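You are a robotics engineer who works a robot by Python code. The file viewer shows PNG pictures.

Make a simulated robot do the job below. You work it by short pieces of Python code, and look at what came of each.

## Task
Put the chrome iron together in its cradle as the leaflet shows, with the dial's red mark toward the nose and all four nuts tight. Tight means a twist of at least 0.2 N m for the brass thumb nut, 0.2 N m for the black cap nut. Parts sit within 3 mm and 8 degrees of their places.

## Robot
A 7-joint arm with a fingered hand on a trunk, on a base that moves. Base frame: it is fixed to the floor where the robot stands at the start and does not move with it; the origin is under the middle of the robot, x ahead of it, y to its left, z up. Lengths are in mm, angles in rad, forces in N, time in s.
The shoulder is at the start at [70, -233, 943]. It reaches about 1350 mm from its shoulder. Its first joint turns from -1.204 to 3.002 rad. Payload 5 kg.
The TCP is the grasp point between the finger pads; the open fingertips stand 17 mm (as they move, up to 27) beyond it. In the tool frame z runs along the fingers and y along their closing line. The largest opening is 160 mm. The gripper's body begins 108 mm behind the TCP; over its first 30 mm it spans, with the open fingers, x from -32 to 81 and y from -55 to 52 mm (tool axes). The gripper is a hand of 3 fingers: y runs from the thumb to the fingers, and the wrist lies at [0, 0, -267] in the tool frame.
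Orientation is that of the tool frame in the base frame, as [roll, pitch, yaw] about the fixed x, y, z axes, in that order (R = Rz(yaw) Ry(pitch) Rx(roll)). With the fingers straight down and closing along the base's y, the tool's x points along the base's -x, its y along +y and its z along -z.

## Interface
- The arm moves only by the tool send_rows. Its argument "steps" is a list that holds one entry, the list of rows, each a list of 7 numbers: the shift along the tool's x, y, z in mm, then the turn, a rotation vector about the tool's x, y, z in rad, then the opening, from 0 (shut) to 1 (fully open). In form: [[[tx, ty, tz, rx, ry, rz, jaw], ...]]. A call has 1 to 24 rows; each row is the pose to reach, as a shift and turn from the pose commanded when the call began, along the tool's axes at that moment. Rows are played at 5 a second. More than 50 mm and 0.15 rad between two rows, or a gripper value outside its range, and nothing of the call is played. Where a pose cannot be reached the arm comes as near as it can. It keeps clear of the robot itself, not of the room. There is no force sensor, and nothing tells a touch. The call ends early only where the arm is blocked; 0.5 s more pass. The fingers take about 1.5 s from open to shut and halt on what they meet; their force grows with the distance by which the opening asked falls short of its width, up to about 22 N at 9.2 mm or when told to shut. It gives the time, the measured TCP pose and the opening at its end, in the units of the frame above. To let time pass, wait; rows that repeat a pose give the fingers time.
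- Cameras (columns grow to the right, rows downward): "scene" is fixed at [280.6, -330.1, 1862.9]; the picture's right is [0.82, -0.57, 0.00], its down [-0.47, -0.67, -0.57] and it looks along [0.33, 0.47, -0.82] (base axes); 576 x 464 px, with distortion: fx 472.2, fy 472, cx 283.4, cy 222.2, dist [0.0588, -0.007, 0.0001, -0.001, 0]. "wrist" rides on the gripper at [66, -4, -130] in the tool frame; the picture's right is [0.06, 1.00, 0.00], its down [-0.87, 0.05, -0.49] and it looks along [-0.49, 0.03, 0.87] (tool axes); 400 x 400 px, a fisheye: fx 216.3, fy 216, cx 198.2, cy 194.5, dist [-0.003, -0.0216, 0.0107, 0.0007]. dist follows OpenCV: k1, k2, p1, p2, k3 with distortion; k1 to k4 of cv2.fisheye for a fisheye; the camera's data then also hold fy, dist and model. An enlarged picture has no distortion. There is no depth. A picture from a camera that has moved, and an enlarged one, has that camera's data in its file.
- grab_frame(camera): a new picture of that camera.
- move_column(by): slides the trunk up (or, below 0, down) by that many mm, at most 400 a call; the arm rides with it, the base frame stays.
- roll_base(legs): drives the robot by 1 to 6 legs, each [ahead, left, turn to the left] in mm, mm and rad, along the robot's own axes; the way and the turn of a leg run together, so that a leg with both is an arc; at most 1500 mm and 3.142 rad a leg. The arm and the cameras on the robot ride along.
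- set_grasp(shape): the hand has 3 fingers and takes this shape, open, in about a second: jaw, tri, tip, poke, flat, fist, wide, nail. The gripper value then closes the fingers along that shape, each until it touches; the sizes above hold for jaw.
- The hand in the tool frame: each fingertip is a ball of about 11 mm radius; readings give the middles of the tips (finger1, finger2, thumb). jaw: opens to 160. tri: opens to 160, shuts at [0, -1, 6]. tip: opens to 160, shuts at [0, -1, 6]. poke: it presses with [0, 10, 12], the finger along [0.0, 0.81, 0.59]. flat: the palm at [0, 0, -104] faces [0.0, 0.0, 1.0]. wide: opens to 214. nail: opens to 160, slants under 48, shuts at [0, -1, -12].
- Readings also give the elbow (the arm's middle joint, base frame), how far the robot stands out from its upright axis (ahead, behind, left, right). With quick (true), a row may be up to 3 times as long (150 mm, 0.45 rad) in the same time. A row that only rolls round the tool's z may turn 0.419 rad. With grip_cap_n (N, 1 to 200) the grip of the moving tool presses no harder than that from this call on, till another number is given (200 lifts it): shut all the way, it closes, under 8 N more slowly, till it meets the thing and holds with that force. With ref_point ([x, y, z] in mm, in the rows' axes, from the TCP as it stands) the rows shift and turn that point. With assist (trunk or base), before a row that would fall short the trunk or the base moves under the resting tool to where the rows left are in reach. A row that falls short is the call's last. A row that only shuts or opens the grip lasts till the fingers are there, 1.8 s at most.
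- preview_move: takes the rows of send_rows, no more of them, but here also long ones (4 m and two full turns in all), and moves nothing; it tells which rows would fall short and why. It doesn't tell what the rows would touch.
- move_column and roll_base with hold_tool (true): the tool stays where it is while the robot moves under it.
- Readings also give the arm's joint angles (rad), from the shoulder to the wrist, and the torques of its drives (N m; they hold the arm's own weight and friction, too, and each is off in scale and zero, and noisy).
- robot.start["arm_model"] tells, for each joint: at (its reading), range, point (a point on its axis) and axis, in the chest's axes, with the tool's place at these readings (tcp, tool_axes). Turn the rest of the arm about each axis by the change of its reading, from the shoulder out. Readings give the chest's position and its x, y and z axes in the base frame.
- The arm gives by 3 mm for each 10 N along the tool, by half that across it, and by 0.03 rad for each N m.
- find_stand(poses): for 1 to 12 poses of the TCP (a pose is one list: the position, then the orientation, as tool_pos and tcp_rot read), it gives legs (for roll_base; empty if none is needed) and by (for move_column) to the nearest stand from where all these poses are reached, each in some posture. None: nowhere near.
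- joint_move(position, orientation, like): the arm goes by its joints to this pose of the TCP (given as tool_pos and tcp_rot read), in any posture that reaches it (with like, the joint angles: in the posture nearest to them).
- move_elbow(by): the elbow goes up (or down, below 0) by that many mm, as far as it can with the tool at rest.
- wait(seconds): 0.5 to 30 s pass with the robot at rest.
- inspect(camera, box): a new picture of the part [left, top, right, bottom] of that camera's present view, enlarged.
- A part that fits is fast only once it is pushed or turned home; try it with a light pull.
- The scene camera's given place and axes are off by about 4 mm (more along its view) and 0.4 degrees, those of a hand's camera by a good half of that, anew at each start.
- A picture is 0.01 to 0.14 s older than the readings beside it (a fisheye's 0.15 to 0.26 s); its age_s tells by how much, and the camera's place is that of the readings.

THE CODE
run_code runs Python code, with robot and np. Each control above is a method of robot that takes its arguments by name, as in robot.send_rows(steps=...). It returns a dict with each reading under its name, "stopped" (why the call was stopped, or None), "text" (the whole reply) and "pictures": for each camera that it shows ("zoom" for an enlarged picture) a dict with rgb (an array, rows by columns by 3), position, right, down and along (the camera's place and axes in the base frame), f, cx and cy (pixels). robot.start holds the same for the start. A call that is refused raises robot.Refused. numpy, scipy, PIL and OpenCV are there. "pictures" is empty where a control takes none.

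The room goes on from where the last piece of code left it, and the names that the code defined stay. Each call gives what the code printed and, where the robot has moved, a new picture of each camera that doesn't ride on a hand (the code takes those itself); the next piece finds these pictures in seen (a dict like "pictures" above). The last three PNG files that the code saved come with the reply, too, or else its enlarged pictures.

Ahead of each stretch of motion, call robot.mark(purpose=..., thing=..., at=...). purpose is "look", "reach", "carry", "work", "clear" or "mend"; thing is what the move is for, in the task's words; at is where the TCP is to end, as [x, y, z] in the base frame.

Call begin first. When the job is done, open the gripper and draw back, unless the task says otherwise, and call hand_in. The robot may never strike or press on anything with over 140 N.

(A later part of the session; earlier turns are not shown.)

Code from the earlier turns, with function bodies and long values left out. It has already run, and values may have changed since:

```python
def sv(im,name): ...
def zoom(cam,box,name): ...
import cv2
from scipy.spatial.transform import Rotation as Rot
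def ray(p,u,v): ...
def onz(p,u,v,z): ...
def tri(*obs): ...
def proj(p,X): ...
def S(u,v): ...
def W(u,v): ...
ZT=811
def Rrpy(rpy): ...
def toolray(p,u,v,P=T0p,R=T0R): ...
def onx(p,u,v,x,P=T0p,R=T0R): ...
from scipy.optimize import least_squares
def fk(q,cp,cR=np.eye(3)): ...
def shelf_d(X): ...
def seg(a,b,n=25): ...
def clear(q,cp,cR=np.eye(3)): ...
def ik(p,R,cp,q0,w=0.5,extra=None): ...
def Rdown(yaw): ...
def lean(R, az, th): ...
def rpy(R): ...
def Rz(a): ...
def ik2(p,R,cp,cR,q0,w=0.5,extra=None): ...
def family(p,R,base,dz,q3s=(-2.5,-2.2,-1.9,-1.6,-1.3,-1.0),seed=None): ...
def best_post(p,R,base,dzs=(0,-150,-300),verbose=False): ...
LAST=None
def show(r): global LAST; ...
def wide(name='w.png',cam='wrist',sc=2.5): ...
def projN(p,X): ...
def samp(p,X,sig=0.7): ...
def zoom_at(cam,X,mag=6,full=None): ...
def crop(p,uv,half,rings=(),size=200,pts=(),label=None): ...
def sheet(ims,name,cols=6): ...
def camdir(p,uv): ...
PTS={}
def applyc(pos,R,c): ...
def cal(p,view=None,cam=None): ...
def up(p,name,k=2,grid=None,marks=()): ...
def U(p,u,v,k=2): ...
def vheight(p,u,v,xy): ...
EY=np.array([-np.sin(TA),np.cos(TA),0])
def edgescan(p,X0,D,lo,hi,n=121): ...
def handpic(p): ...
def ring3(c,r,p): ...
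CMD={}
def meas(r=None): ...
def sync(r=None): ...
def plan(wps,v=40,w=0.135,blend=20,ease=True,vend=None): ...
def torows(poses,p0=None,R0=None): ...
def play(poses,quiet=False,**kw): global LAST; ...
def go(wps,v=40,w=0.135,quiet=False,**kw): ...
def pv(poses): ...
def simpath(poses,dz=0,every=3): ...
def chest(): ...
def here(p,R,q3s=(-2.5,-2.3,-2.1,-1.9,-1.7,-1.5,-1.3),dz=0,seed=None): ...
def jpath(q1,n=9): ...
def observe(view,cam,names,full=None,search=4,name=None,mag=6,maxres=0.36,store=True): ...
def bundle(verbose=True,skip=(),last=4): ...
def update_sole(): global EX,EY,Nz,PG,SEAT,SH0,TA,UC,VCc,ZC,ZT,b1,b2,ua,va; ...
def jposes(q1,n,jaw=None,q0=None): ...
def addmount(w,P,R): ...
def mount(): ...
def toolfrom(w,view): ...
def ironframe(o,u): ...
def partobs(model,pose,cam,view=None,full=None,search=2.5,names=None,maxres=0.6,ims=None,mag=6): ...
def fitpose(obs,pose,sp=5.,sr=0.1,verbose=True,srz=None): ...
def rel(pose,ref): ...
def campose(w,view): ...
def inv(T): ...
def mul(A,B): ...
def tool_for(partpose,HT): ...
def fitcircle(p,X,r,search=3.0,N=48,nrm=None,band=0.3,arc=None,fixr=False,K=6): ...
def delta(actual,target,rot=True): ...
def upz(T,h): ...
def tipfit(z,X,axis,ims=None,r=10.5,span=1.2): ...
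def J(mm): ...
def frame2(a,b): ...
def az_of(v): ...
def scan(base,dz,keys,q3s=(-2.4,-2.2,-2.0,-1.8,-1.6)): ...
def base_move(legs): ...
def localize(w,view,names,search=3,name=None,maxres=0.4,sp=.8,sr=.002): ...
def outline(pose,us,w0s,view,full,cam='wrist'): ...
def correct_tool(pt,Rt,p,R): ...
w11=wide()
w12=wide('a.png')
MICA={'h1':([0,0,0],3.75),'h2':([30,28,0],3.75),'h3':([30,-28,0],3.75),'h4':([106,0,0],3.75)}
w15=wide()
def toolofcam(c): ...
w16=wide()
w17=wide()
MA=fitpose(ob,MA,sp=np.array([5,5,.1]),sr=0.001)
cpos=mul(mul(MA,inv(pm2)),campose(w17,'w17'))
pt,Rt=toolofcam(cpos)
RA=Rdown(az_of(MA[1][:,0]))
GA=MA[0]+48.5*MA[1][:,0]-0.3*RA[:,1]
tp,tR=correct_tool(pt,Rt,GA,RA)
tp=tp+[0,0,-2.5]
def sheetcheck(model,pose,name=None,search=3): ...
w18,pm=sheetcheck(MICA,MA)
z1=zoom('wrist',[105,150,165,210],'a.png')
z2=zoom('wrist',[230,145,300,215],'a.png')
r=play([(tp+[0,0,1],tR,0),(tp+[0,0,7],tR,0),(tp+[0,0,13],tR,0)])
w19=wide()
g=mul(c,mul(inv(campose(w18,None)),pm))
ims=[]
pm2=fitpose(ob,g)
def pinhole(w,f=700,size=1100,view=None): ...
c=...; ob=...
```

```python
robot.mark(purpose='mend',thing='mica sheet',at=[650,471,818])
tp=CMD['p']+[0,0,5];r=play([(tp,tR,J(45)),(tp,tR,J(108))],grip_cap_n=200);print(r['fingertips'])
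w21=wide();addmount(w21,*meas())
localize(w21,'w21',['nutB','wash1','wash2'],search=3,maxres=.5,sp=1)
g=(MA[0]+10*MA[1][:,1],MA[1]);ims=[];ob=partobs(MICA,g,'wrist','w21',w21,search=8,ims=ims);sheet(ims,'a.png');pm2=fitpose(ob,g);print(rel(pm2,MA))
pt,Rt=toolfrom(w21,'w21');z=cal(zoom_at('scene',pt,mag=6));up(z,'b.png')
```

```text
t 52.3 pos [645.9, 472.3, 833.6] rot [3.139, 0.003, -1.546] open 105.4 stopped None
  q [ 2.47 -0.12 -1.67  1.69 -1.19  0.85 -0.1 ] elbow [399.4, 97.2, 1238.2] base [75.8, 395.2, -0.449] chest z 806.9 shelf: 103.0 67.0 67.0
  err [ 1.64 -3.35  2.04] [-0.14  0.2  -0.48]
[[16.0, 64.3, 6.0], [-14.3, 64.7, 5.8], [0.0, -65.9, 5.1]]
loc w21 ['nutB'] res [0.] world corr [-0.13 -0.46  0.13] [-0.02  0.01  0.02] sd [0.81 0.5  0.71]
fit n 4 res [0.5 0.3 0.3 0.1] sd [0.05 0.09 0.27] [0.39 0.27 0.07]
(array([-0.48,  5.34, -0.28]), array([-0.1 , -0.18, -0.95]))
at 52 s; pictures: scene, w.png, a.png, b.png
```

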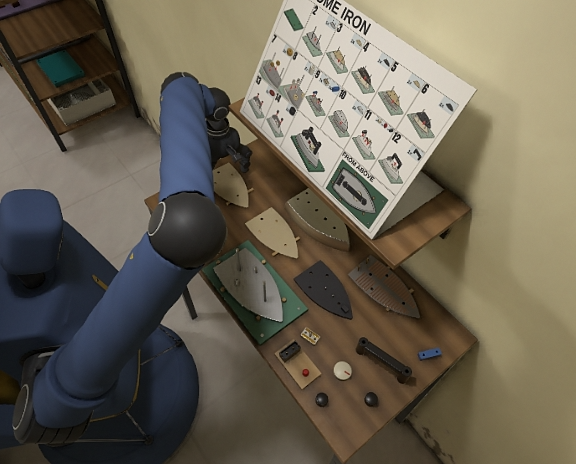

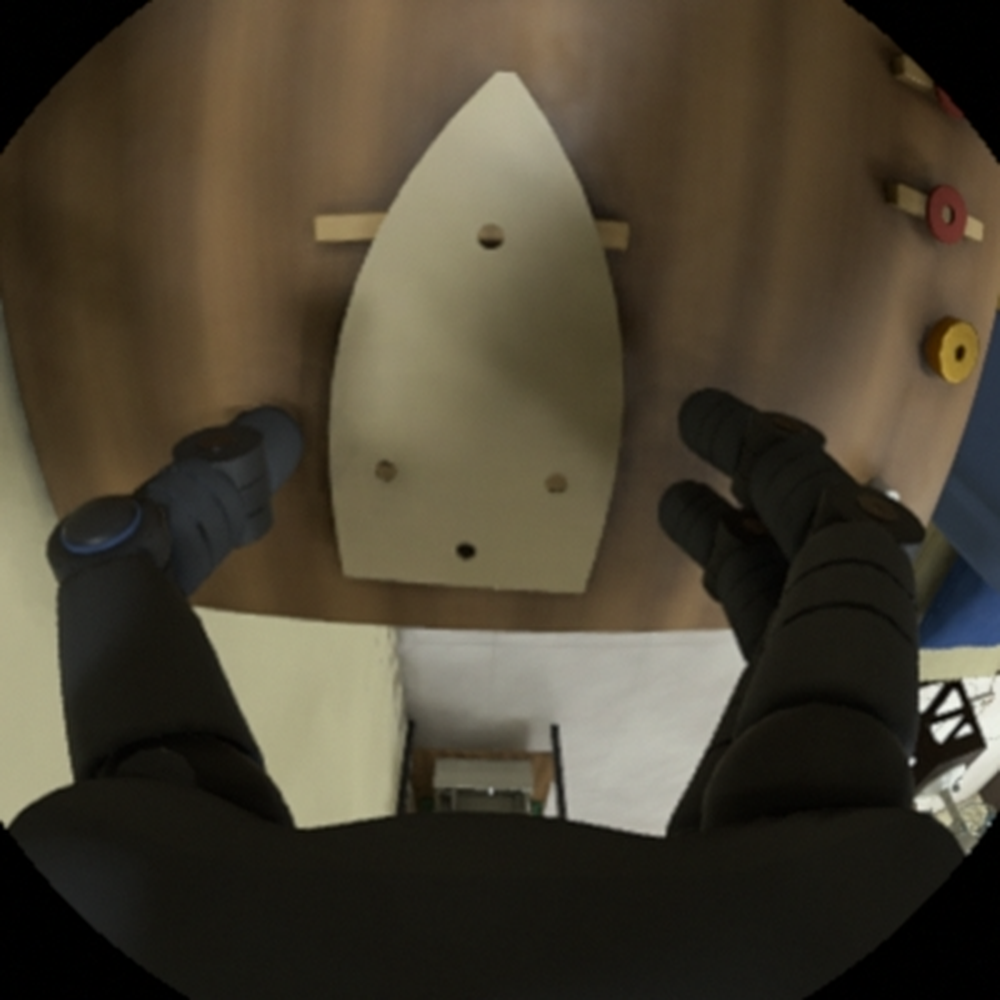

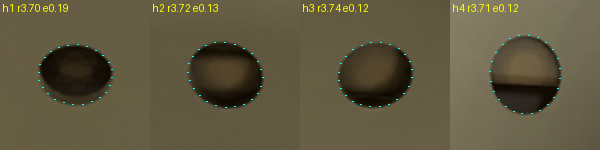

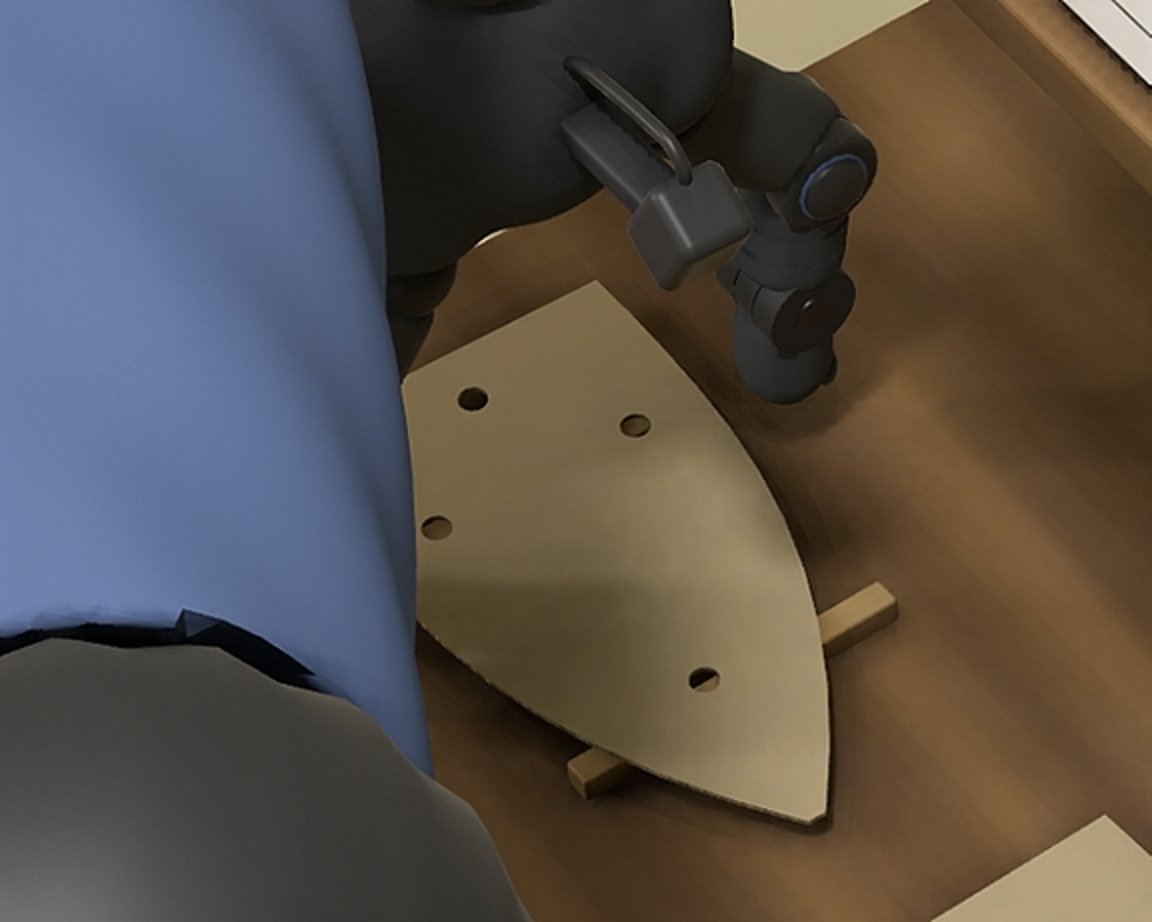

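```python
MA=(pm2[0]*[1,1,0]+[0,0,PTS['mA1'][2]],ironframe([0,0,0],np.r_[pm2[1][:2,0],0])[1])
cpos=mul(mul(MA,inv(pm2)),campose(w21,'w21'));pt,Rt=toolofcam(cpos)
RA=Rdown(az_of(MA[1][:,0]))
GA=MA[0]+45*MA[1][:,0]-0.3*RA[:,1];GA[2]=ZT+18
tp,tR=correct_tool(pt,Rt,GA,RA);tp=tp+[-1,0,-1.8]
r=play(plan([(tp,tR,J(100),7)])+[(tp,tR,J(93)),(tp,tR,J(86)),(tp,tR,J(86))]);print(r['fingertips'],r['joint torques'])
k_=[30]
def probe(model,g,search=3):
    k_[0]+=1;v='w%d'%k_[0];w=wide();c=campose(w,None)
    ob=partobs(model,g,'wrist',None,w,search=search);pm=fitpose(ob,g,verbose=False);pr=mul(inv(toolofcam(c)),pm)
    zz=cal(zoom_at('wrist',PTS['nutB'],full=cal(w)));f=fitcircle(zz,PTS['nutB'],3.3,search=3)
    print('n',len(ob),'centre in tool',pr[0]+pr[1]@[45,0,0],'tilt',np.degrees(pr[1][:2,2]),'nut dir',camdir(zz,f['uv'])*1000)
    return w,pm
w22,pm=probe(MICA,MA)
z1=zoom('wrist',[105,150,165,210],'a.png');z2=zoom('wrist',[230,145,300,215],'a.png');ims=[z1['rgb'],z2['rgb']]
for dz in (3.5,5.5):
    r=play([(tp+[0,0,dz],tR,J(86))]*2);print(r['fingertips'],r['joint torques'])
    w22,pm=probe(MICA,pm)
    z1=zoom('wrist',[105,150,165,210],'a.png');z2=zoom('wrist',[230,145,300,215],'a.png');ims+=[z1['rgb'],z2['rgb']]
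sheet(ims,'a.png',2)
```

```text
t 54.7 pos [648.4, 475.2, 819.4] rot [3.136, 0.0, -1.56] open 87.1 stopped None
  q [ 2.46 -0.13 -1.68  1.7  -1.16  0.84 -0.07] elbow [402.7, 102.4, 1235.3] base [75.8, 395.2, -0.449] chest z 807.1 shelf: 98.0 73.0 75.0
  err [ 0.82 -3.15  5.12] [-0.01  0.3  -0.27]
[[15.1, 53.0, 5.8], [-14.9, 54.8, 5.9], [0.3, -55.4, 4.8]] [32.46, 16.08, 10.63, -11.81, 0.05, -0.2, -0.18]
n 4 centre in tool [-0.91  0.16  9.1 ] tilt [0.06 0.14] nut dir [1366.65 -364.37]
t 55.2 pos [648.2, 475.3, 819.1] rot [3.138, 0.0, -1.56] open 87.2 stopped None
  q [ 2.46 -0.13 -1.68  1.7  -1.17  0.84 -0.07] elbow [400.2, 101.8, 1235.2] base [75.8, 395.2, -0.449] chest z 807.0 shelf: 98.0 72.0 74.0
  err [ 0.62 -3.05  1.32] [-0.01  0.19 -0.27]
[[15.1, 53.0, 5.8], [-14.9, 54.8, 5.9], [0.3, -56.6, 4.2]] [33.54, 19.6, 13.34, -13.28, 0.11, -0.07, -0.12]
n 4 centre in tool [-1.01 -0.31  8.92] tilt [0.12 0.39] nut dir [1364.8  -363.14]
t 56.1 pos [647.5, 474.8, 821.5] rot [3.138, 0.0, -1.56] open 85.3 stopped None
  q [ 2.47 -0.13 -1.68  1.7  -1.17  0.84 -0.07] elbow [400.3, 102.4, 1236.1] base [75.8, 395.2, -0.449] chest z 807.1 shelf: 99.0 72.0 74.0
  err [-0.08 -3.55  1.72] [-0.01  0.19 -0.27]
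[[15.3, 51.8, 6.0], [-15.5, 52.9, 5.7], [-0.4, -55.0, 4.9]] [34.29, 18.42, 12.78, -13.57, -0.03, 0.09, -0.12]
n 4 centre in tool [-1.1  -0.62 12.63] tilt [ 0.14 -0.01] nut dir [1334.34 -364.86]
at 56 s; pictures: scene, w.png, a.png
```

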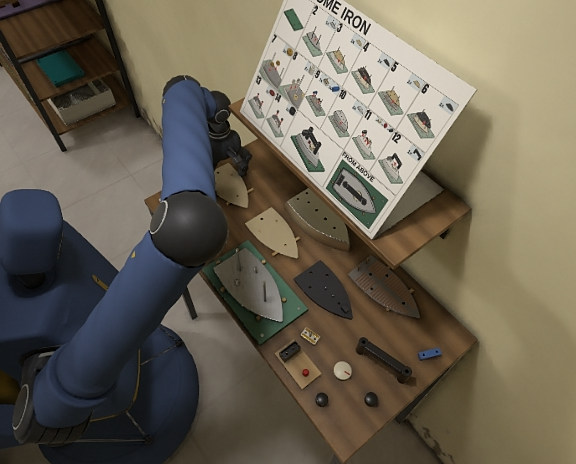

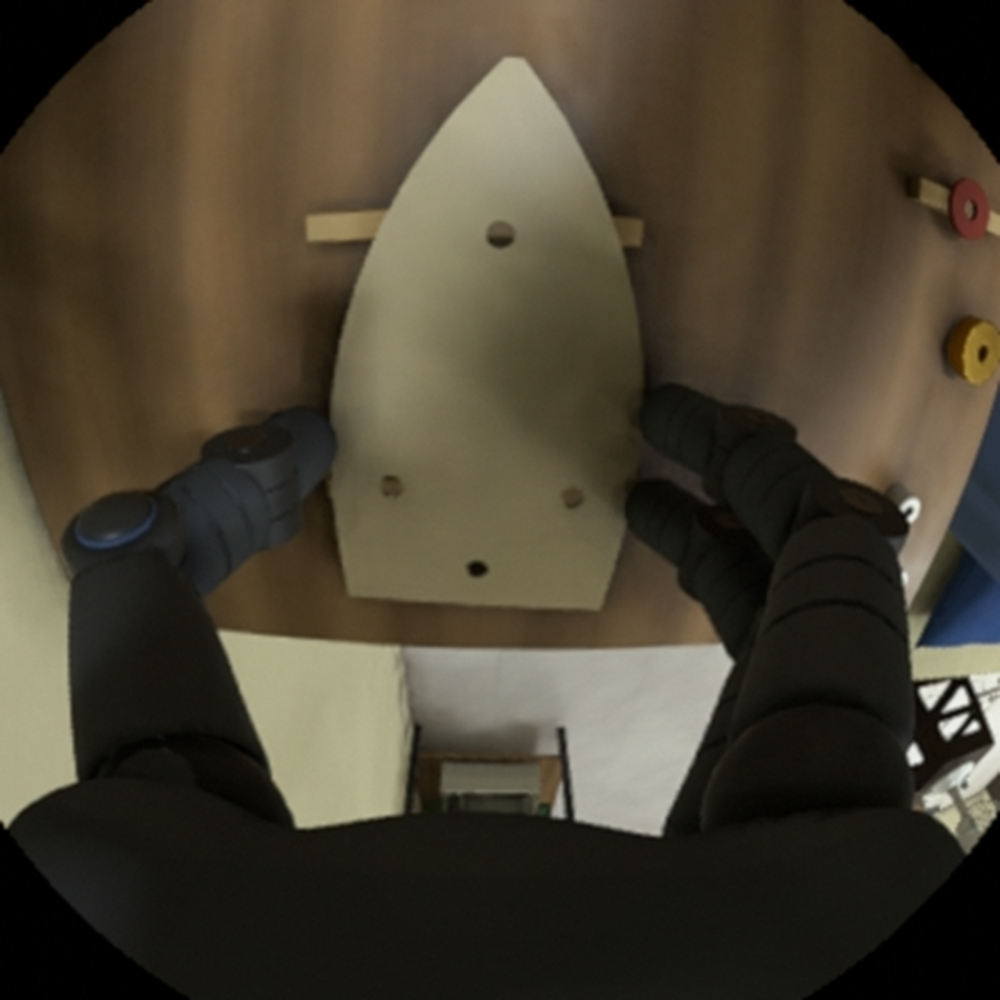

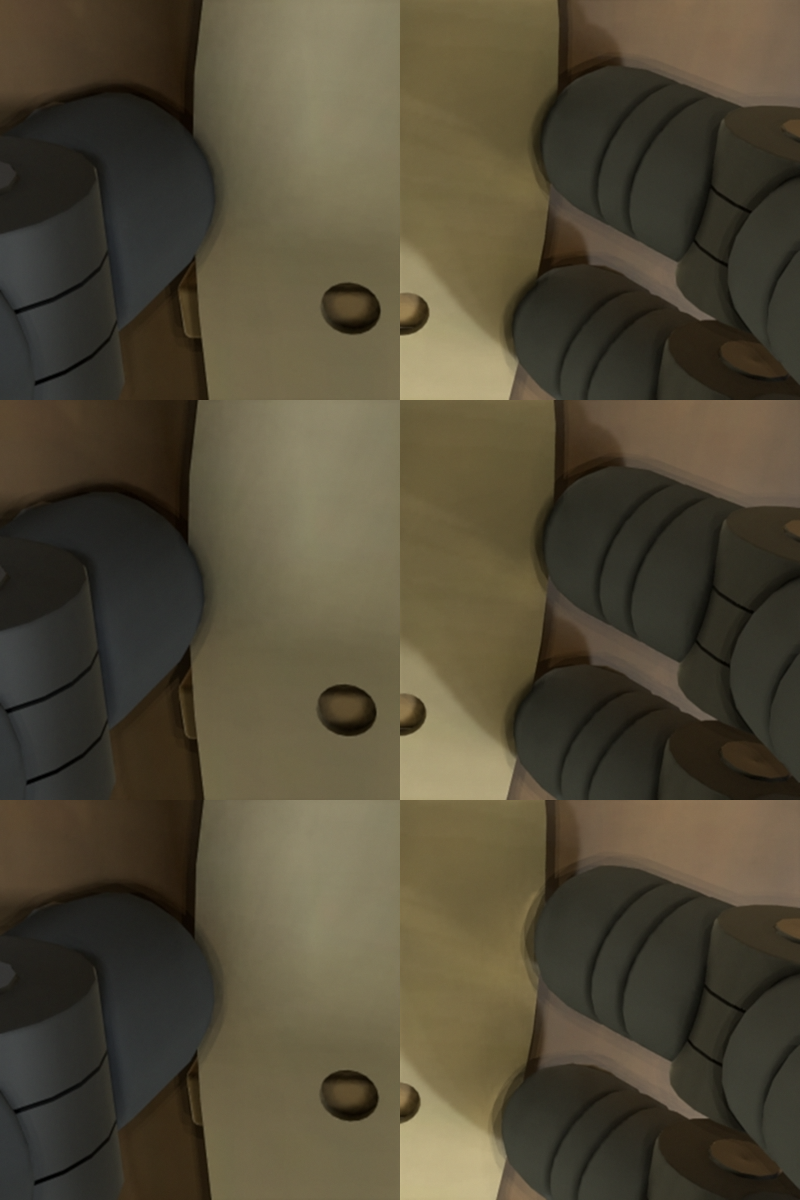

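```python
tp=CMD['p']+[0,0,14]
r=play([(CMD['p'],tR,J(104)),(tp,tR,J(115))],quiet=True)
r=show(robot.set_grasp(shape='nail'));print(r['fingertips']);CMD['jaw']=1.0
r=play([(tp,tR,J(94))]*2);print(r['fingertips'])
w23=wide()
pt,Rt=meas();z=cal(zoom_at('scene',pt+Rt@[0,-50,0],mag=6));up(z,'b.png')
print(r['text'])
```

```text
t 59.0 pos [648.3, 474.5, 835.7] rot [3.138, 0.0, -1.56] open 158.3 stopped None
  q [ 2.48 -0.13 -1.68  1.68 -1.18  0.87 -0.09] elbow [394.9, 104.1, 1242.0] base [75.8, 395.2, -0.449] chest z 807.1 shelf: 103.0 68.0 69.0
[[15.1, 88.8, 6.2], [-15.3, 88.6, 6.5], [0.1, -91.6, 5.2]]
t 61.0 pos [648.3, 474.4, 835.7] rot [3.138, 0.0, -1.56] open 94.9 stopped None
  q [ 2.48 -0.13 -1.68  1.68 -1.18  0.87 -0.09] elbow [394.9, 104.1, 1242.0] base [75.8, 395.2, -0.449] chest z 807.1 shelf: 103.0 68.0 69.0
  err [ 0.72 -3.95  1.92] [-0.01  0.19 -0.27]
[[14.9, 56.9, 6.8], [-14.4, 57.4, 6.9], [0.0, -58.2, 5.4]]
clock: 61.0
tool_pos: [648.3, 474.4, 835.7]
tcp_rot: [3.138, 0.0, -1.56]
opening: 94.9
shape: nail
fingertips: [[14.9, 56.9, 6.8], [-14.4, 57.4, 6.9], [0.0, -58.2, 5.4]]
joint angles: [2.484, -0.129, -1.681, 1.676, -1.178, 0.869, -0.094]
joint torques: [34.28, 19.35, 12.22, -13.75, 0.05, 0.01, -0.23]
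elbow: [394.9, 104.1, 1242.0]
joints allow a turn about the tool's z of: [3.142, -3.491]
trunk travel left (down, up): [-198.0, 742.0]
robot x, y, heading: [75.8, 395.2, -0.449]
stands out: [571.0, 280.0, 374.0, 311.0]
chest position: [79.8, 393.3, 807.1]
chest axes: [[0.9013, -0.4332, -0.0033], [0.4332, 0.9013, 0.0003], [0.0028, -0.0017, 1.0]]
at 61 s; pictures: scene, w.png, b.png
```

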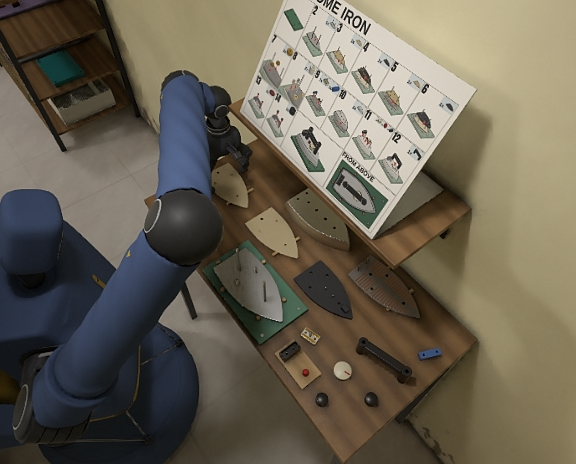

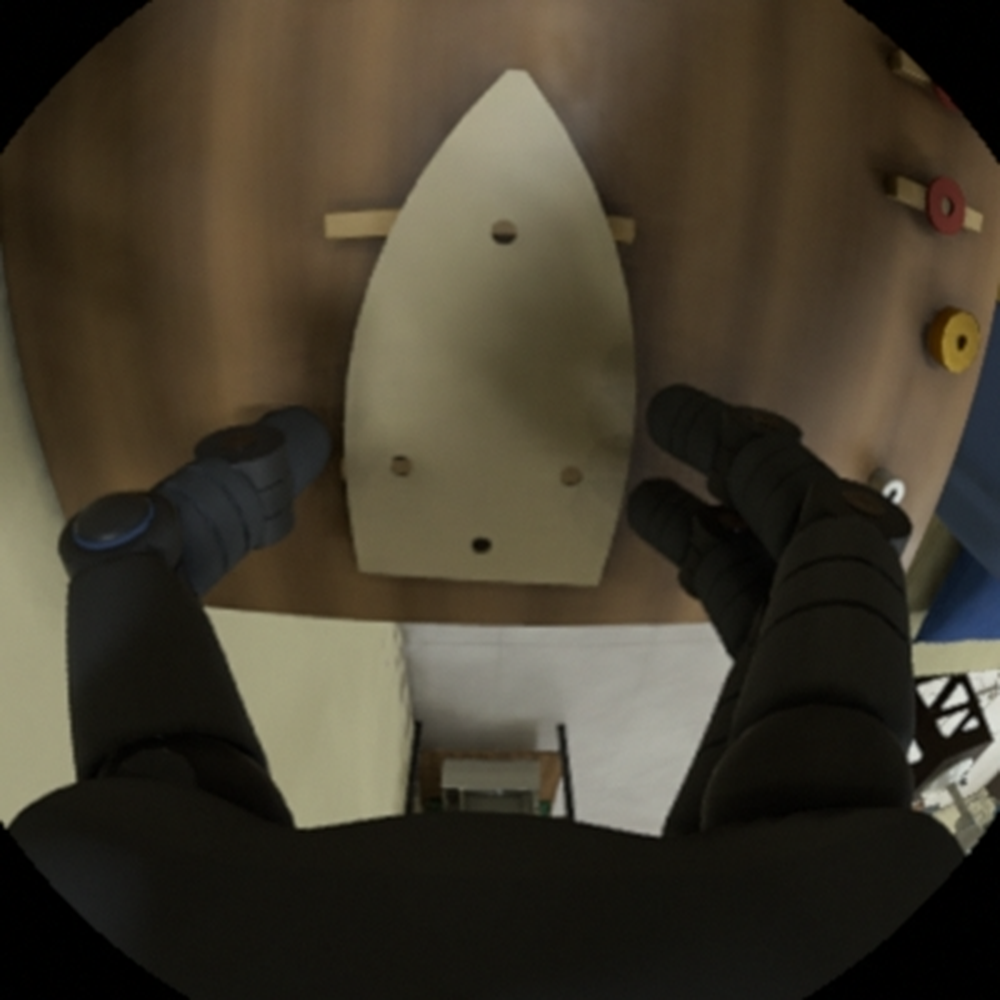

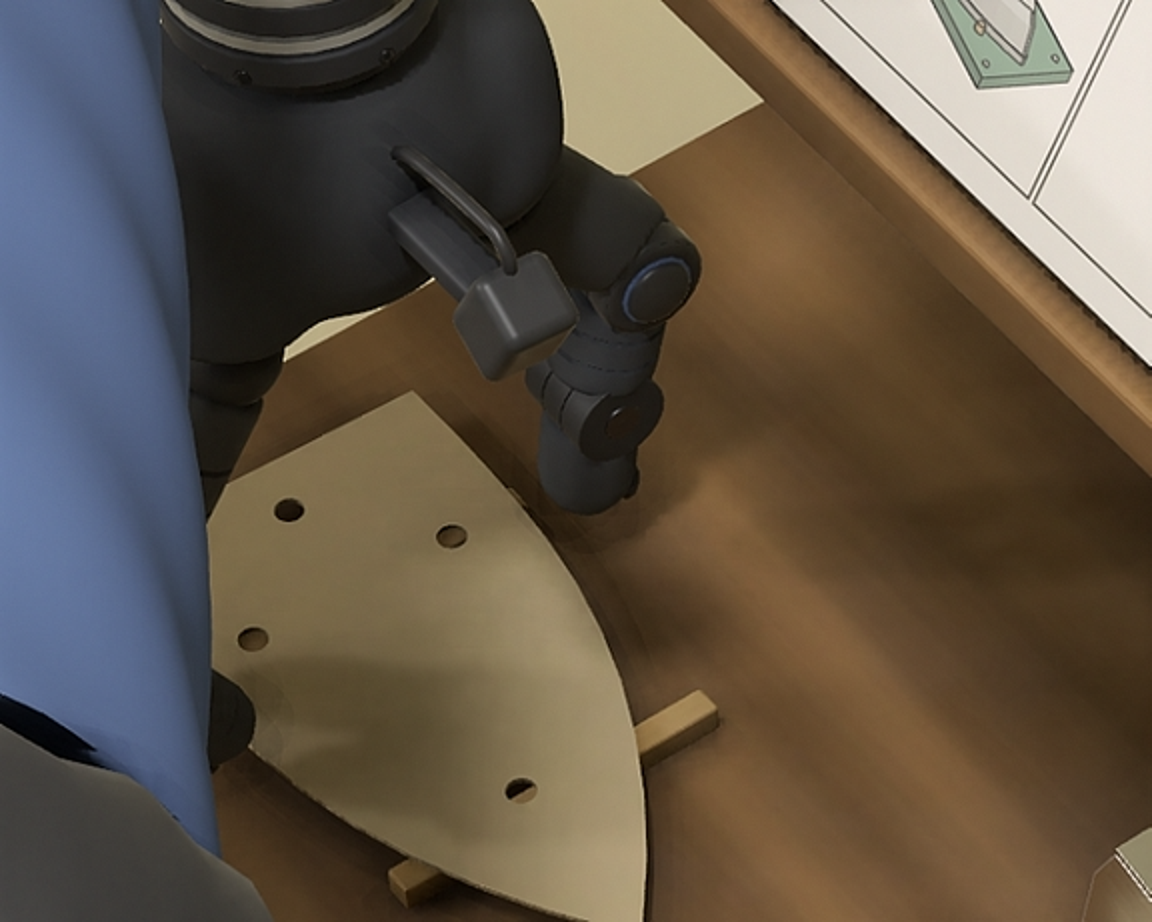

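```python
w24,pm=probe(MICA,MA)
cpos=mul(mul(MA,inv(pm)),campose(w24,None));pt,Rt=toolofcam(cpos)
GA=MA[0]+47*MA[1][:,0]-0.3*RA[:,1];GA[2]=ZT+18
tp,tR=correct_tool(pt,Rt,GA,RA);tp=tp+[-0.5,0,-1.5]
r=play([(CMD['p']+[0,0,-3],tR,J(101))]+plan([(CMD['p']+[0,0,-3],tR,J(101)),(tp,tR,J(101),7)])[1:]+[(tp,tR,J(101))],quiet=True)
r=play([(tp,tR,J(76))]+[(tp,tR,J(76))]*3);print(r['fingertips'],r['joint torques'])
w24,pm=probe(MICA,pm,search=4)
z1=zoom('wrist',[105,150,165,210],'a.png');z2=zoom('wrist',[230,145,300,215],'a.png');ims=[z1['rgb'],z2['rgb']]
sheet(ims,'a.png',2)
```

```text
n 4 centre in tool [-1.04  0.53 26.33] tilt [0.01 0.23] nut dir [1232.95 -381.76]
t 63.9 pos [648.0, 474.2, 820.0] rot [-3.134, -0.003, -1.56] open 83.6 stopped None
  q [ 2.46 -0.13 -1.68  1.7  -1.17  0.83 -0.07] elbow [402.8, 98.3, 1236.6] base [75.8, 395.2, -0.449] chest z 807.7 shelf: 100.0 72.0 73.0
  err [ 1.25 -3.18  5.64] [-0.19 -0.23 -0.18]
[[15.6, 53.2, 5.7], [-14.6, 54.5, 6.4], [-0.4, -52.6, 4.3]] [29.33, 15.55, 9.48, -10.24, 0.14, -0.28, -0.16]
n 4 centre in tool [-2.1   0.87 11.12] tilt [ 0.15 -0.12] nut dir [1351.73 -358.22]
at 64 s; pictures: scene, w.png, a.png
```

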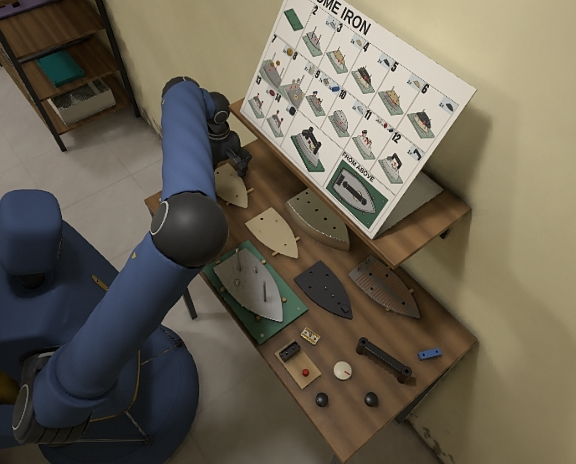

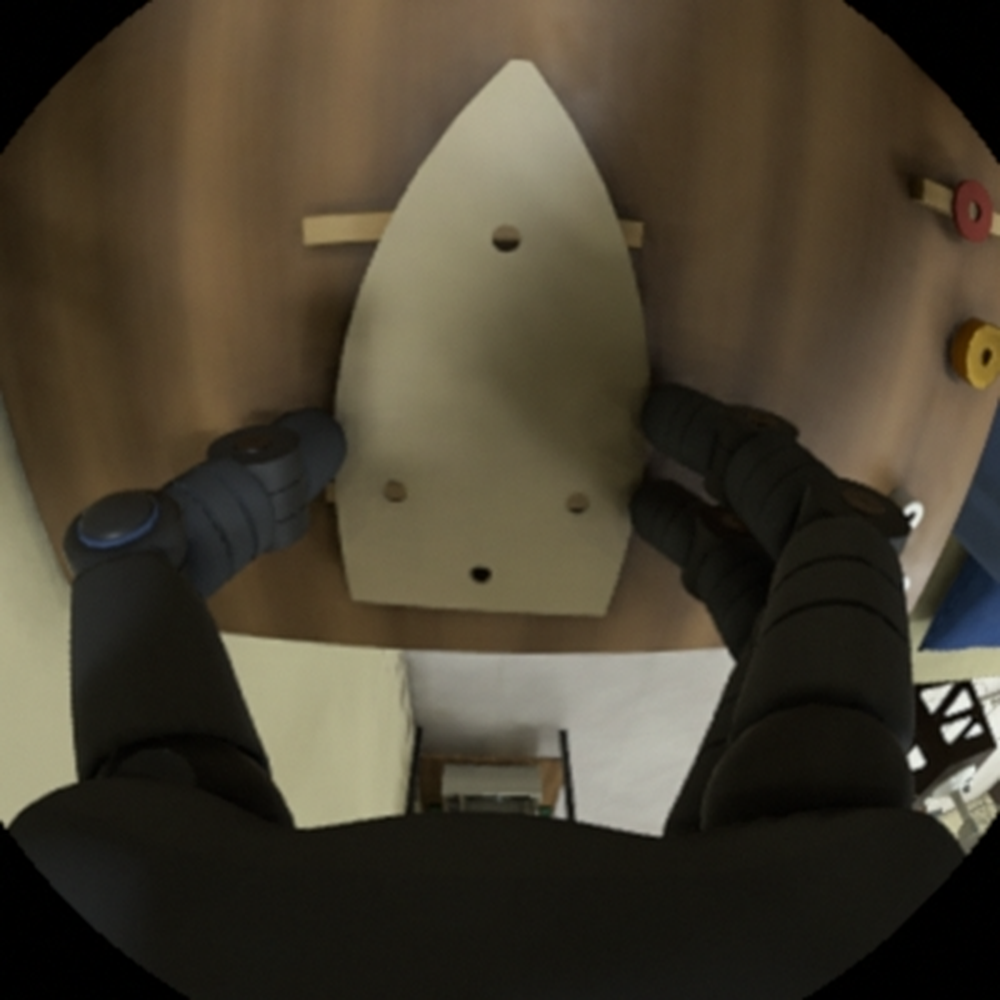

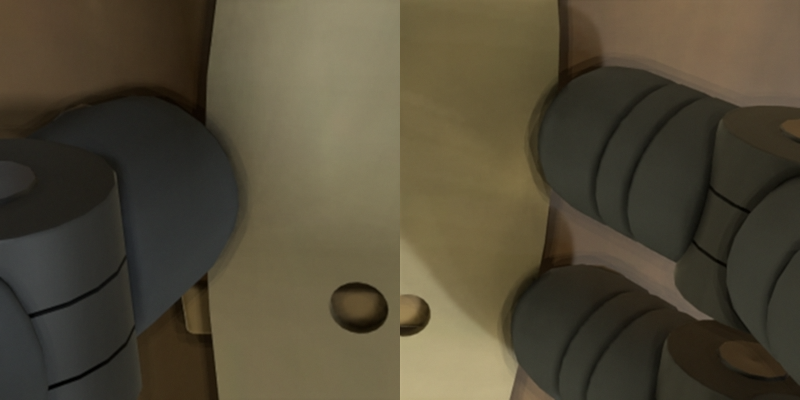

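```python
robot.mark(purpose='mend',thing='mica sheet',at=[648,490,820])
t0=np.array(LAST['joint torques']);e0=meas()[0]-CMD['p']
tp=CMD['p']-14*MA[1][:,0]
r=play(plan([(tp,tR,J(76),4)]));print(r['fingertips'],r['joint torques']);t1=np.array(r['joint torques'])
g=mul(campose(robot.grab_frame(camera='wrist')['pictures']['wrist'],None),mul(inv(campose(w24,None)),pm))
w25,pm=probe(MICA,g,search=7)
p_,R_,P_,A_=fk(np.array(r['joint angles']),*chest())
Jv=np.array([np.cross(A_[i],p_-P_[i]) for i in range(7)]);print(Jv/1000,t1-t0)
print('force on tip from torque change',np.linalg.lstsq(-Jv/1000,t1-t0,rcond=None)[0])
print(rel(pm,MA))
```

```text
t 65.2 pos [649.0, 485.3, 818.7] rot [-3.134, -0.004, -1.565] open 84.6 stopped None
  q [ 2.47 -0.15 -1.67  1.68 -1.17  0.83 -0.06] elbow [406.0, 112.6, 1232.7] base [75.8, 395.2, -0.449] chest z 807.7 shelf: 106.0 84.0 85.0
  err [ 2.34 -6.08  4.34] [-0.25 -0.23 -0.46]
[[15.6, 53.2, 5.7], [-14.6, 54.5, 6.4], [0.4, -54.3, 5.4]] [29.09, 15.6, 11.11, -10.59, 0.7, 0.37, -0.16]
n 2 centre in tool [-1.54  0.23 10.49] tilt [ 0.92 -0.12] nut dir [1449.12 -449.97]
[[-0.01  0.01  0.4 ]
 [ 0.2  -0.39  0.44]
 [-0.26  0.46  0.29]
 [-0.41 -0.13 -0.35]
 [ 0.01  0.27 -0.  ]
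 [-0.27  0.01 -0.  ]
 [-0.    0.   -0.  ]] [-0.24  0.05  1.63 -0.35  0.56  0.65  0.  ]
force on tip from torque change [ 1.05 -1.69 -1.18]
(array([-13.42,  -0.87,  -1.1 ]), array([ 0.34,  0.67, -0.48]))
at 65 s; pictures: scene, w.png
```

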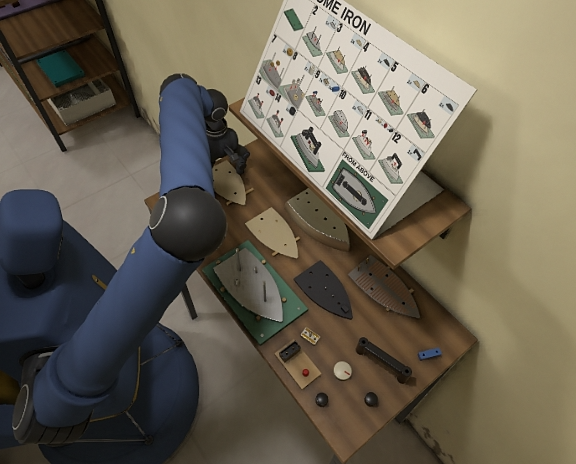

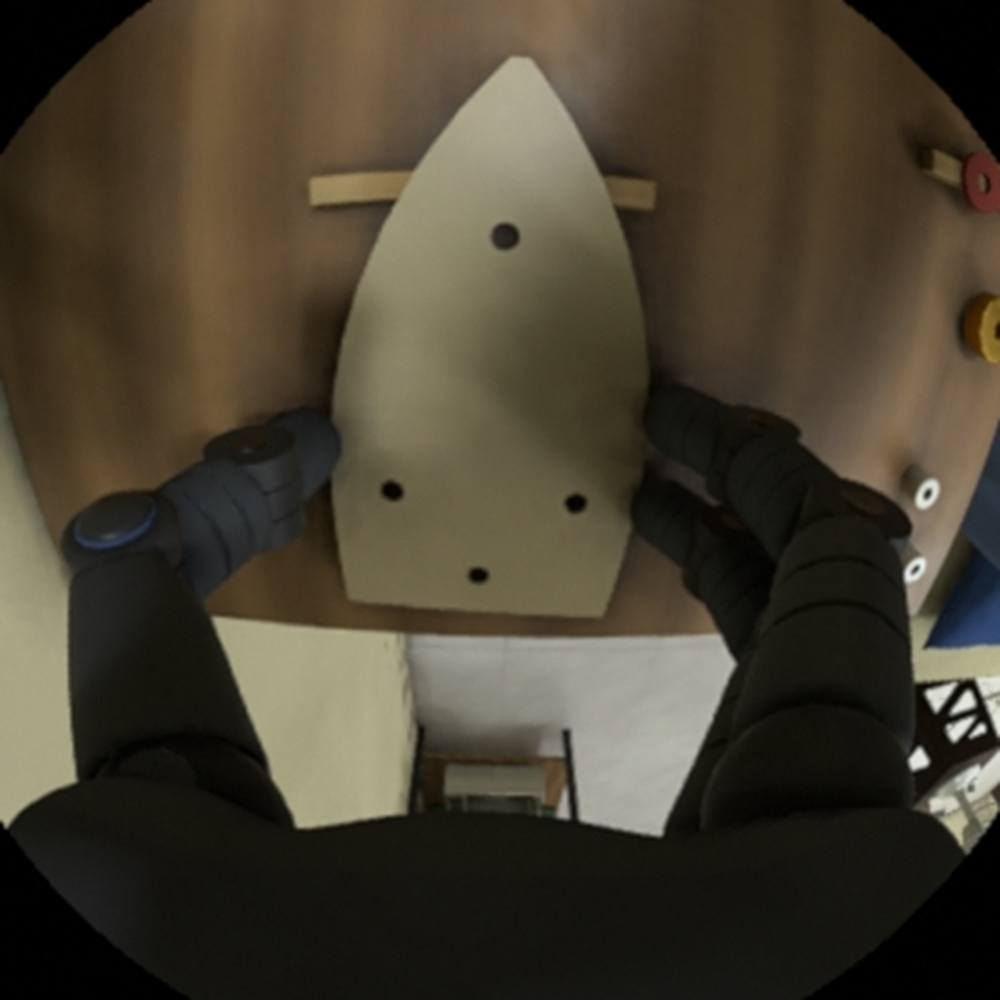

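```python
cw=cal(w25);Tt=toolofcam(campose(w25,None))
def tool_on_x(u,v,x):
    o,d=ray(cw,(u+.5)/2.5-.5,(v+.5)/2.5-.5);o=Tt[1].T@(o-Tt[0]);d=Tt[1].T@d;return o+d*(x-o[0])/d[0]
for op,tip,dip,pip in [(160,-92,(157,437),(130,517)),(140,-82.5,(167,440),(106,523)),(129,-76.4,(181,441),(101,524)),(117,-70.5,(200,445),(98,524)),(108,-66,(215,447),(101,523)),(94,-58.2,(243,447),(113,521)),(54,-38,(287,446),(139,515)),(0,-13,(372,441),(215,504))]:
    D=tool_on_x(*dip,14.2);P=tool_on_x(*pip,19)
    print(op,'DIP',D[1:],'PIP',P[1:],'distal slant %.0f len %.0f'%(np.degrees(np.arctan2(tip-D[1],6-D[2])),np.hypot(tip-D[1],6-D[2])),'middle slant %.0f len %.0f'%(np.degrees(np.arctan2(D[1]-P[1],D[2]-P[2])),np.linalg.norm((D-P)[1:])))
c21=cal(w21,'w21')
print('table left edge',[onz(c21,(u+.5)/2.5-.5,(v+.5)/2.5-.5,ZT).round(1) for u,v in [(200,607),(300,620),(400,627),(500,631),(600,631),(720,629)]])
z=cal(zoom_at('wrist',[650,570,ZT],mag=4,full=cw));up(z,'a.png')
```

```text
160 DIP [-84.59 -21.58] PIP [-63.   -63.91] distal slant -15 len 29 middle slant -27 len 48
140 DIP [-80.37 -23.11] PIP [-67.07 -66.5 ] distal slant -4 len 29 middle slant -17 len 45
129 DIP [-75.82 -23.39] PIP [-67.99 -66.97] distal slant -1 len 29 middle slant -10 len 44
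117 DIP [-69.15 -25.17] PIP [-68.67 -67.08] distal slant -2 len 31 middle slant -1 len 42
108 DIP [-64.5 -25.9] PIP [-68.2  -66.68] distal slant -3 len 32 middle slant 5 len 41
94 DIP [-57.18 -25.27] PIP [-65.92 -65.67] distal slant -2 len 31 middle slant 12 len 41
54 DIP [-46.47 -23.75] PIP [-61.45 -63.01] distal slant 16 len 31 middle slant 21 len 42
0 DIP [-27.24 -19.  ] PIP [-47.9  -57.45] distal slant 30 len 29 middle slant 28 len 44
table left edge [array([770.7, 573.2, 799.6]), array([719.8, 571.6, 799.6]), array([675.1, 568.9, 799.6]), array([633. , 566.6, 799.6]), array([590.5, 563.8, 799.6]), array([533.8, 561.7, 799.6])]
at 65 s; pictures: a.png
```

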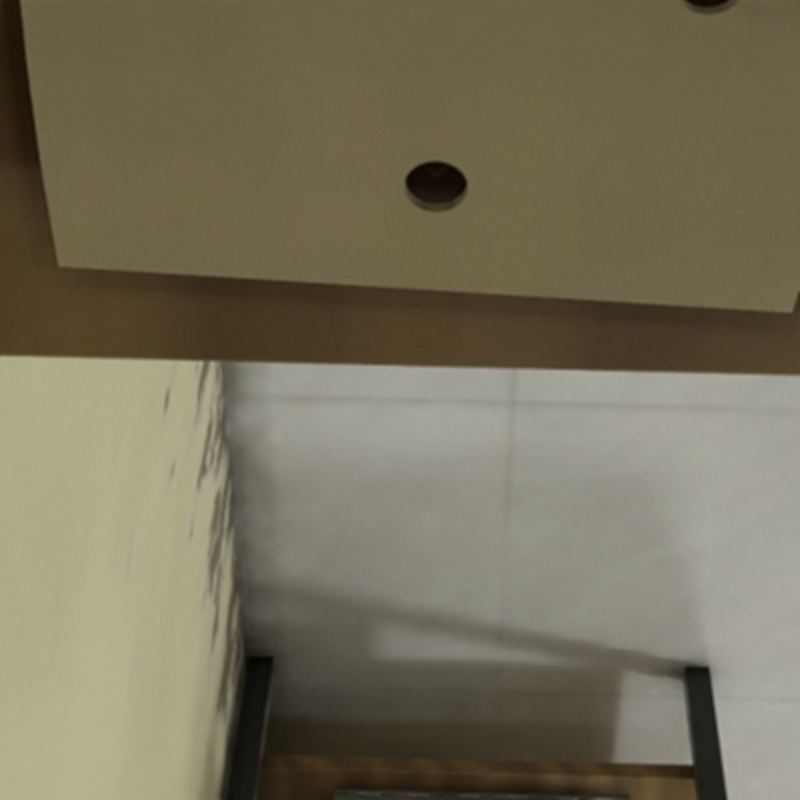

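```python
robot.mark(purpose='work',thing='mica sheet',at=[647,531,818])
HCs=mul(inv(campose(w25,None)),pm)
tp=CMD['p']+45*EY
r=play([(CMD['p'],tR,J(83))]+plan([(tp,tR,J(83),9)])[0:0]+[(p,R,J(83)) for p,R,j in plan([(tp,tR,None,9)])]);print(r['fingertips'],r['joint torques'])
w26=wide();addmount(w26,*meas())
g=mul(campose(w26,None),HCs);g=(g[0]+[0,0,-8],Rot.from_rotvec(-0.1*g[1][:,1]).as_matrix()@g[1])
ims=[];ob=partobs(MICA,g,'wrist',None,w26,search=7,ims=ims);sheet(ims,'a.png');pm=fitpose(ob,g);print(rel(pm,MA))
```

```text
t 67.0 pos [646.0, 532.0, 817.9] rot [3.14, -0.004, -1.559] open 83.2 stopped None
  q [ 2.47 -0.22 -1.64  1.63 -1.18  0.85 -0.04] elbow [412.7, 148.9, 1230.2] base [75.8, 395.2, -0.449] chest z 807.7 shelf: 124.0 128.0 129.0
  err [ 1.61 -4.32  3.54] [-0.25  0.3  -0.12]
[[15.6, 53.2, 5.7], [-14.9, 52.8, 6.1], [0.4, -54.3, 5.4]] [29.33, 18.66, 12.54, -10.9, 0.97, 0.1, -0.1]
fit n 1 res [0.] sd [0.75 2.27 4.39] [5.73 5.73 5.73]
(array([-52.93,  -4.59, -12.83]), array([-0.24, -5.05, -0.32]))
at 67 s; pictures: scene, w.png, a.png
```

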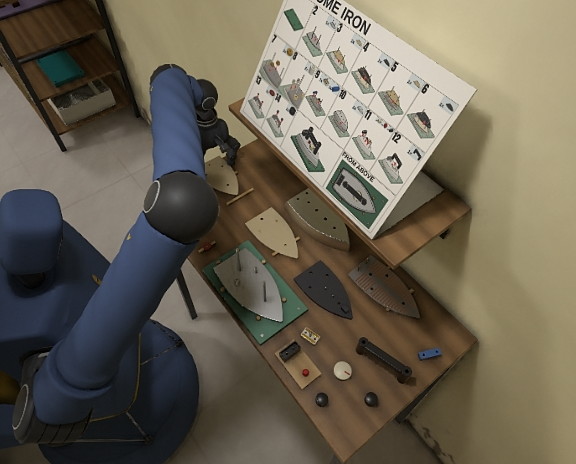

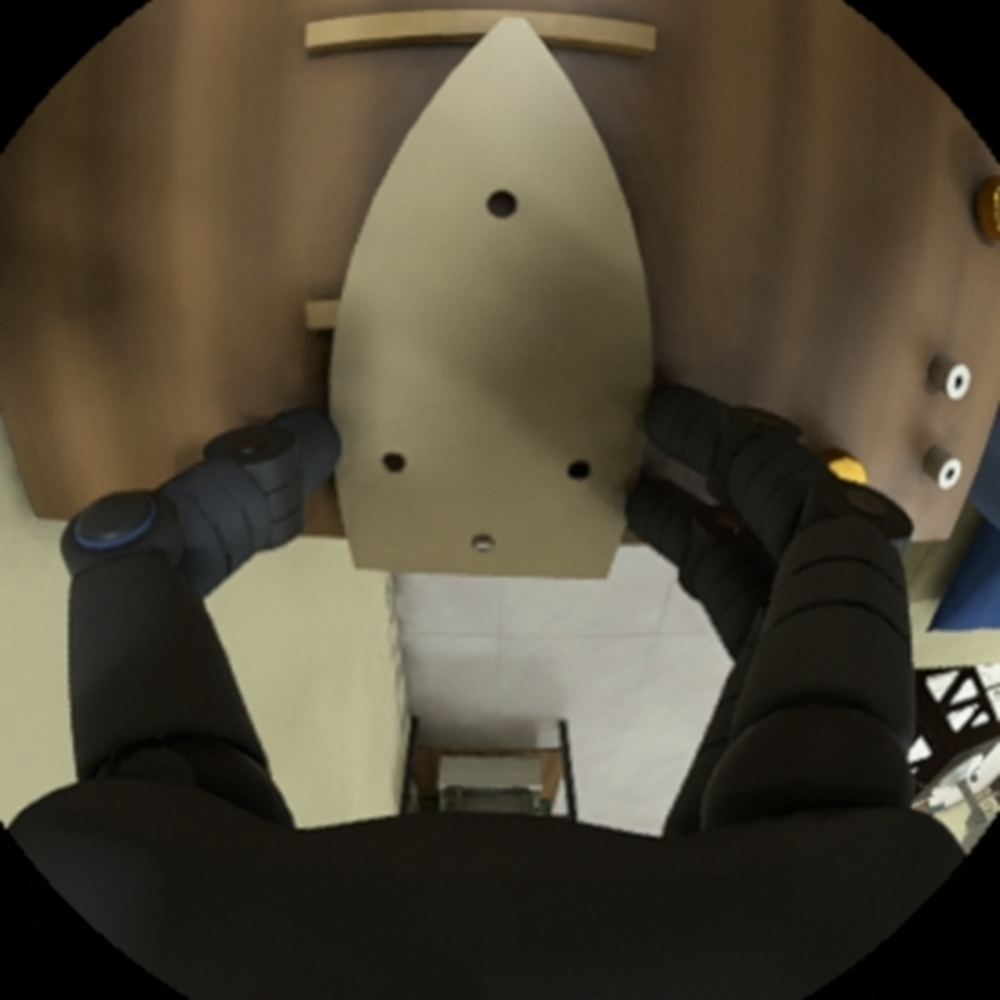

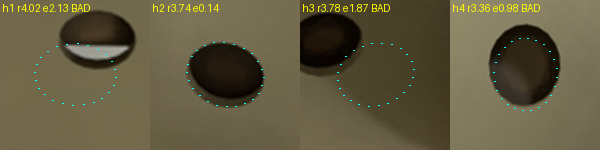

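```python
def manual_pose(w,model,picks,guess,view=None,sr=0.15):
    c=cal(w,view);o,R=guess;Ls=np.array([model[n][0] for n in picks],float);cen=Ls.mean(0)
    uv=(np.array(list(picks.values()),float)+.5)/2.5-.5
    def un(x):
        Rn=Rot.from_rotvec(x[3:]).as_matrix()@R;return o+R@cen+x[:3]-Rn@cen,Rn
    def f(x):
        on,Rn=un(x);return np.r_[np.ravel([proj(c,on+Rn@L) for L in Ls]-uv)/0.5,x[:3]/50,x[3:]/[sr,sr,0.5]]
    s=least_squares(f,np.zeros(6),x_scale=[1,1,1,.01,.01,.01]);return un(s.x)
def measure(w,model,g,view=None,search=2.5,name='a.png',**kw):
    ims=[];ob=partobs(model,g,'wrist',view,w,search=search,ims=ims);sheet(ims,name,7);return fitpose(ob,g,**kw)
g=manual_pose(w26,MICA,{'h1':(484,544),'h2':(394,462),'h3':(579,470),'h4':(502,204)},g)
pm=measure(w26,MICA,g);print(rel(pm,MA))
TE=np.array([633,566.6,ZT])   # a point of the table's left edge
def edge_u(pm): return ((TE-pm[0])@EY)/(pm[1][:,0]@EY)
print('u at table edge',edge_u(pm),'height there',(pm[0]+edge_u(pm)*pm[1][:,0])[2]-ZT)
pr=mul(inv(toolofcam(campose(w26,None))),pm);print('tool u',-pr[0][0])
c26=cal(w26);print('stick corners',[onz(c26,(u+.5)/2.5-.5,(v+.5)/2.5-.5,ZT+8).round(1) for u,v in [(306,301),(306,328),(306,25),(655,28)]])
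print('edge',[onz(c26,(u+.5)/2.5-.5,(v+.5)/2.5-.5,ZT).round(1) for u,v in [(320,535),(630,544),(930,541)]])
```

```text
fit n 4 res [0.3 0.7 0.4 0.4] sd [0.04 0.07 0.24] [0.33 0.23 0.06]
(array([-49.73,  -6.08,  -8.61]), array([ 0.21, -5.98,  0.97]))
u at table edge 2.704584201683866 height there 1.2706181570903254
tool u 37.54236237838529
stick corners [array([695.8, 491.4, 807.6]), array([696. , 498.9, 807.6]), array([699.6, 413.1, 807.6]), array([611.1, 408.9, 807.6])]
edge [array([699.2, 572.1, 799.6]), array([593.1, 567.6, 799.6]), array([445.7, 561.7, 799.6])]
at 67 s; pictures: a.png
```

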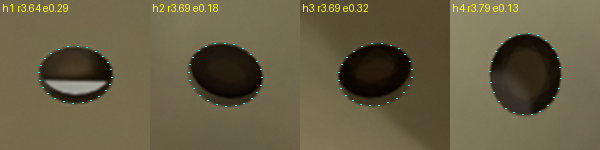

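```python
p0=CMD['p'].copy();p1=p0-21*EY+[-1.5,0,0.8]
rows=[(p0+[0,0,2],tR,J(96)),(p0-10*EY+[0,0,4],tR,J(96)),(p1+[0,0,3],tR,J(96)),(p1,tR,J(90)),(p1,tR,J(77))]
r=play(rows,quiet=True)
tp=p1+36*EY
r=play(plan([(tp,tR,J(77),9)]));print(r['fingertips'],r['joint torques'])
w27=wide();addmount(w27,*meas())
```

```text
t 70.8 pos [642.8, 547.6, 819.6] rot [-3.141, -0.004, -1.559] open 73.6 stopped None
  q [ 2.48 -0.24 -1.63  1.61 -1.19  0.85 -0.04] elbow [413.5, 162.8, 1227.5] base [75.8, 395.2, -0.449] chest z 807.7 shelf: 131.0 143.0 144.0
  err [ 0.66 -3.7   4.44] [-0.25  0.17 -0.12]
[[14.6, 49.3, 5.7], [-14.9, 48.1, 5.9], [-0.7, -46.8, 4.2]] [29.28, 21.78, 11.54, -12.13, 0.26, -0.51, -0.1]
at 71 s; pictures: scene, w.png
```

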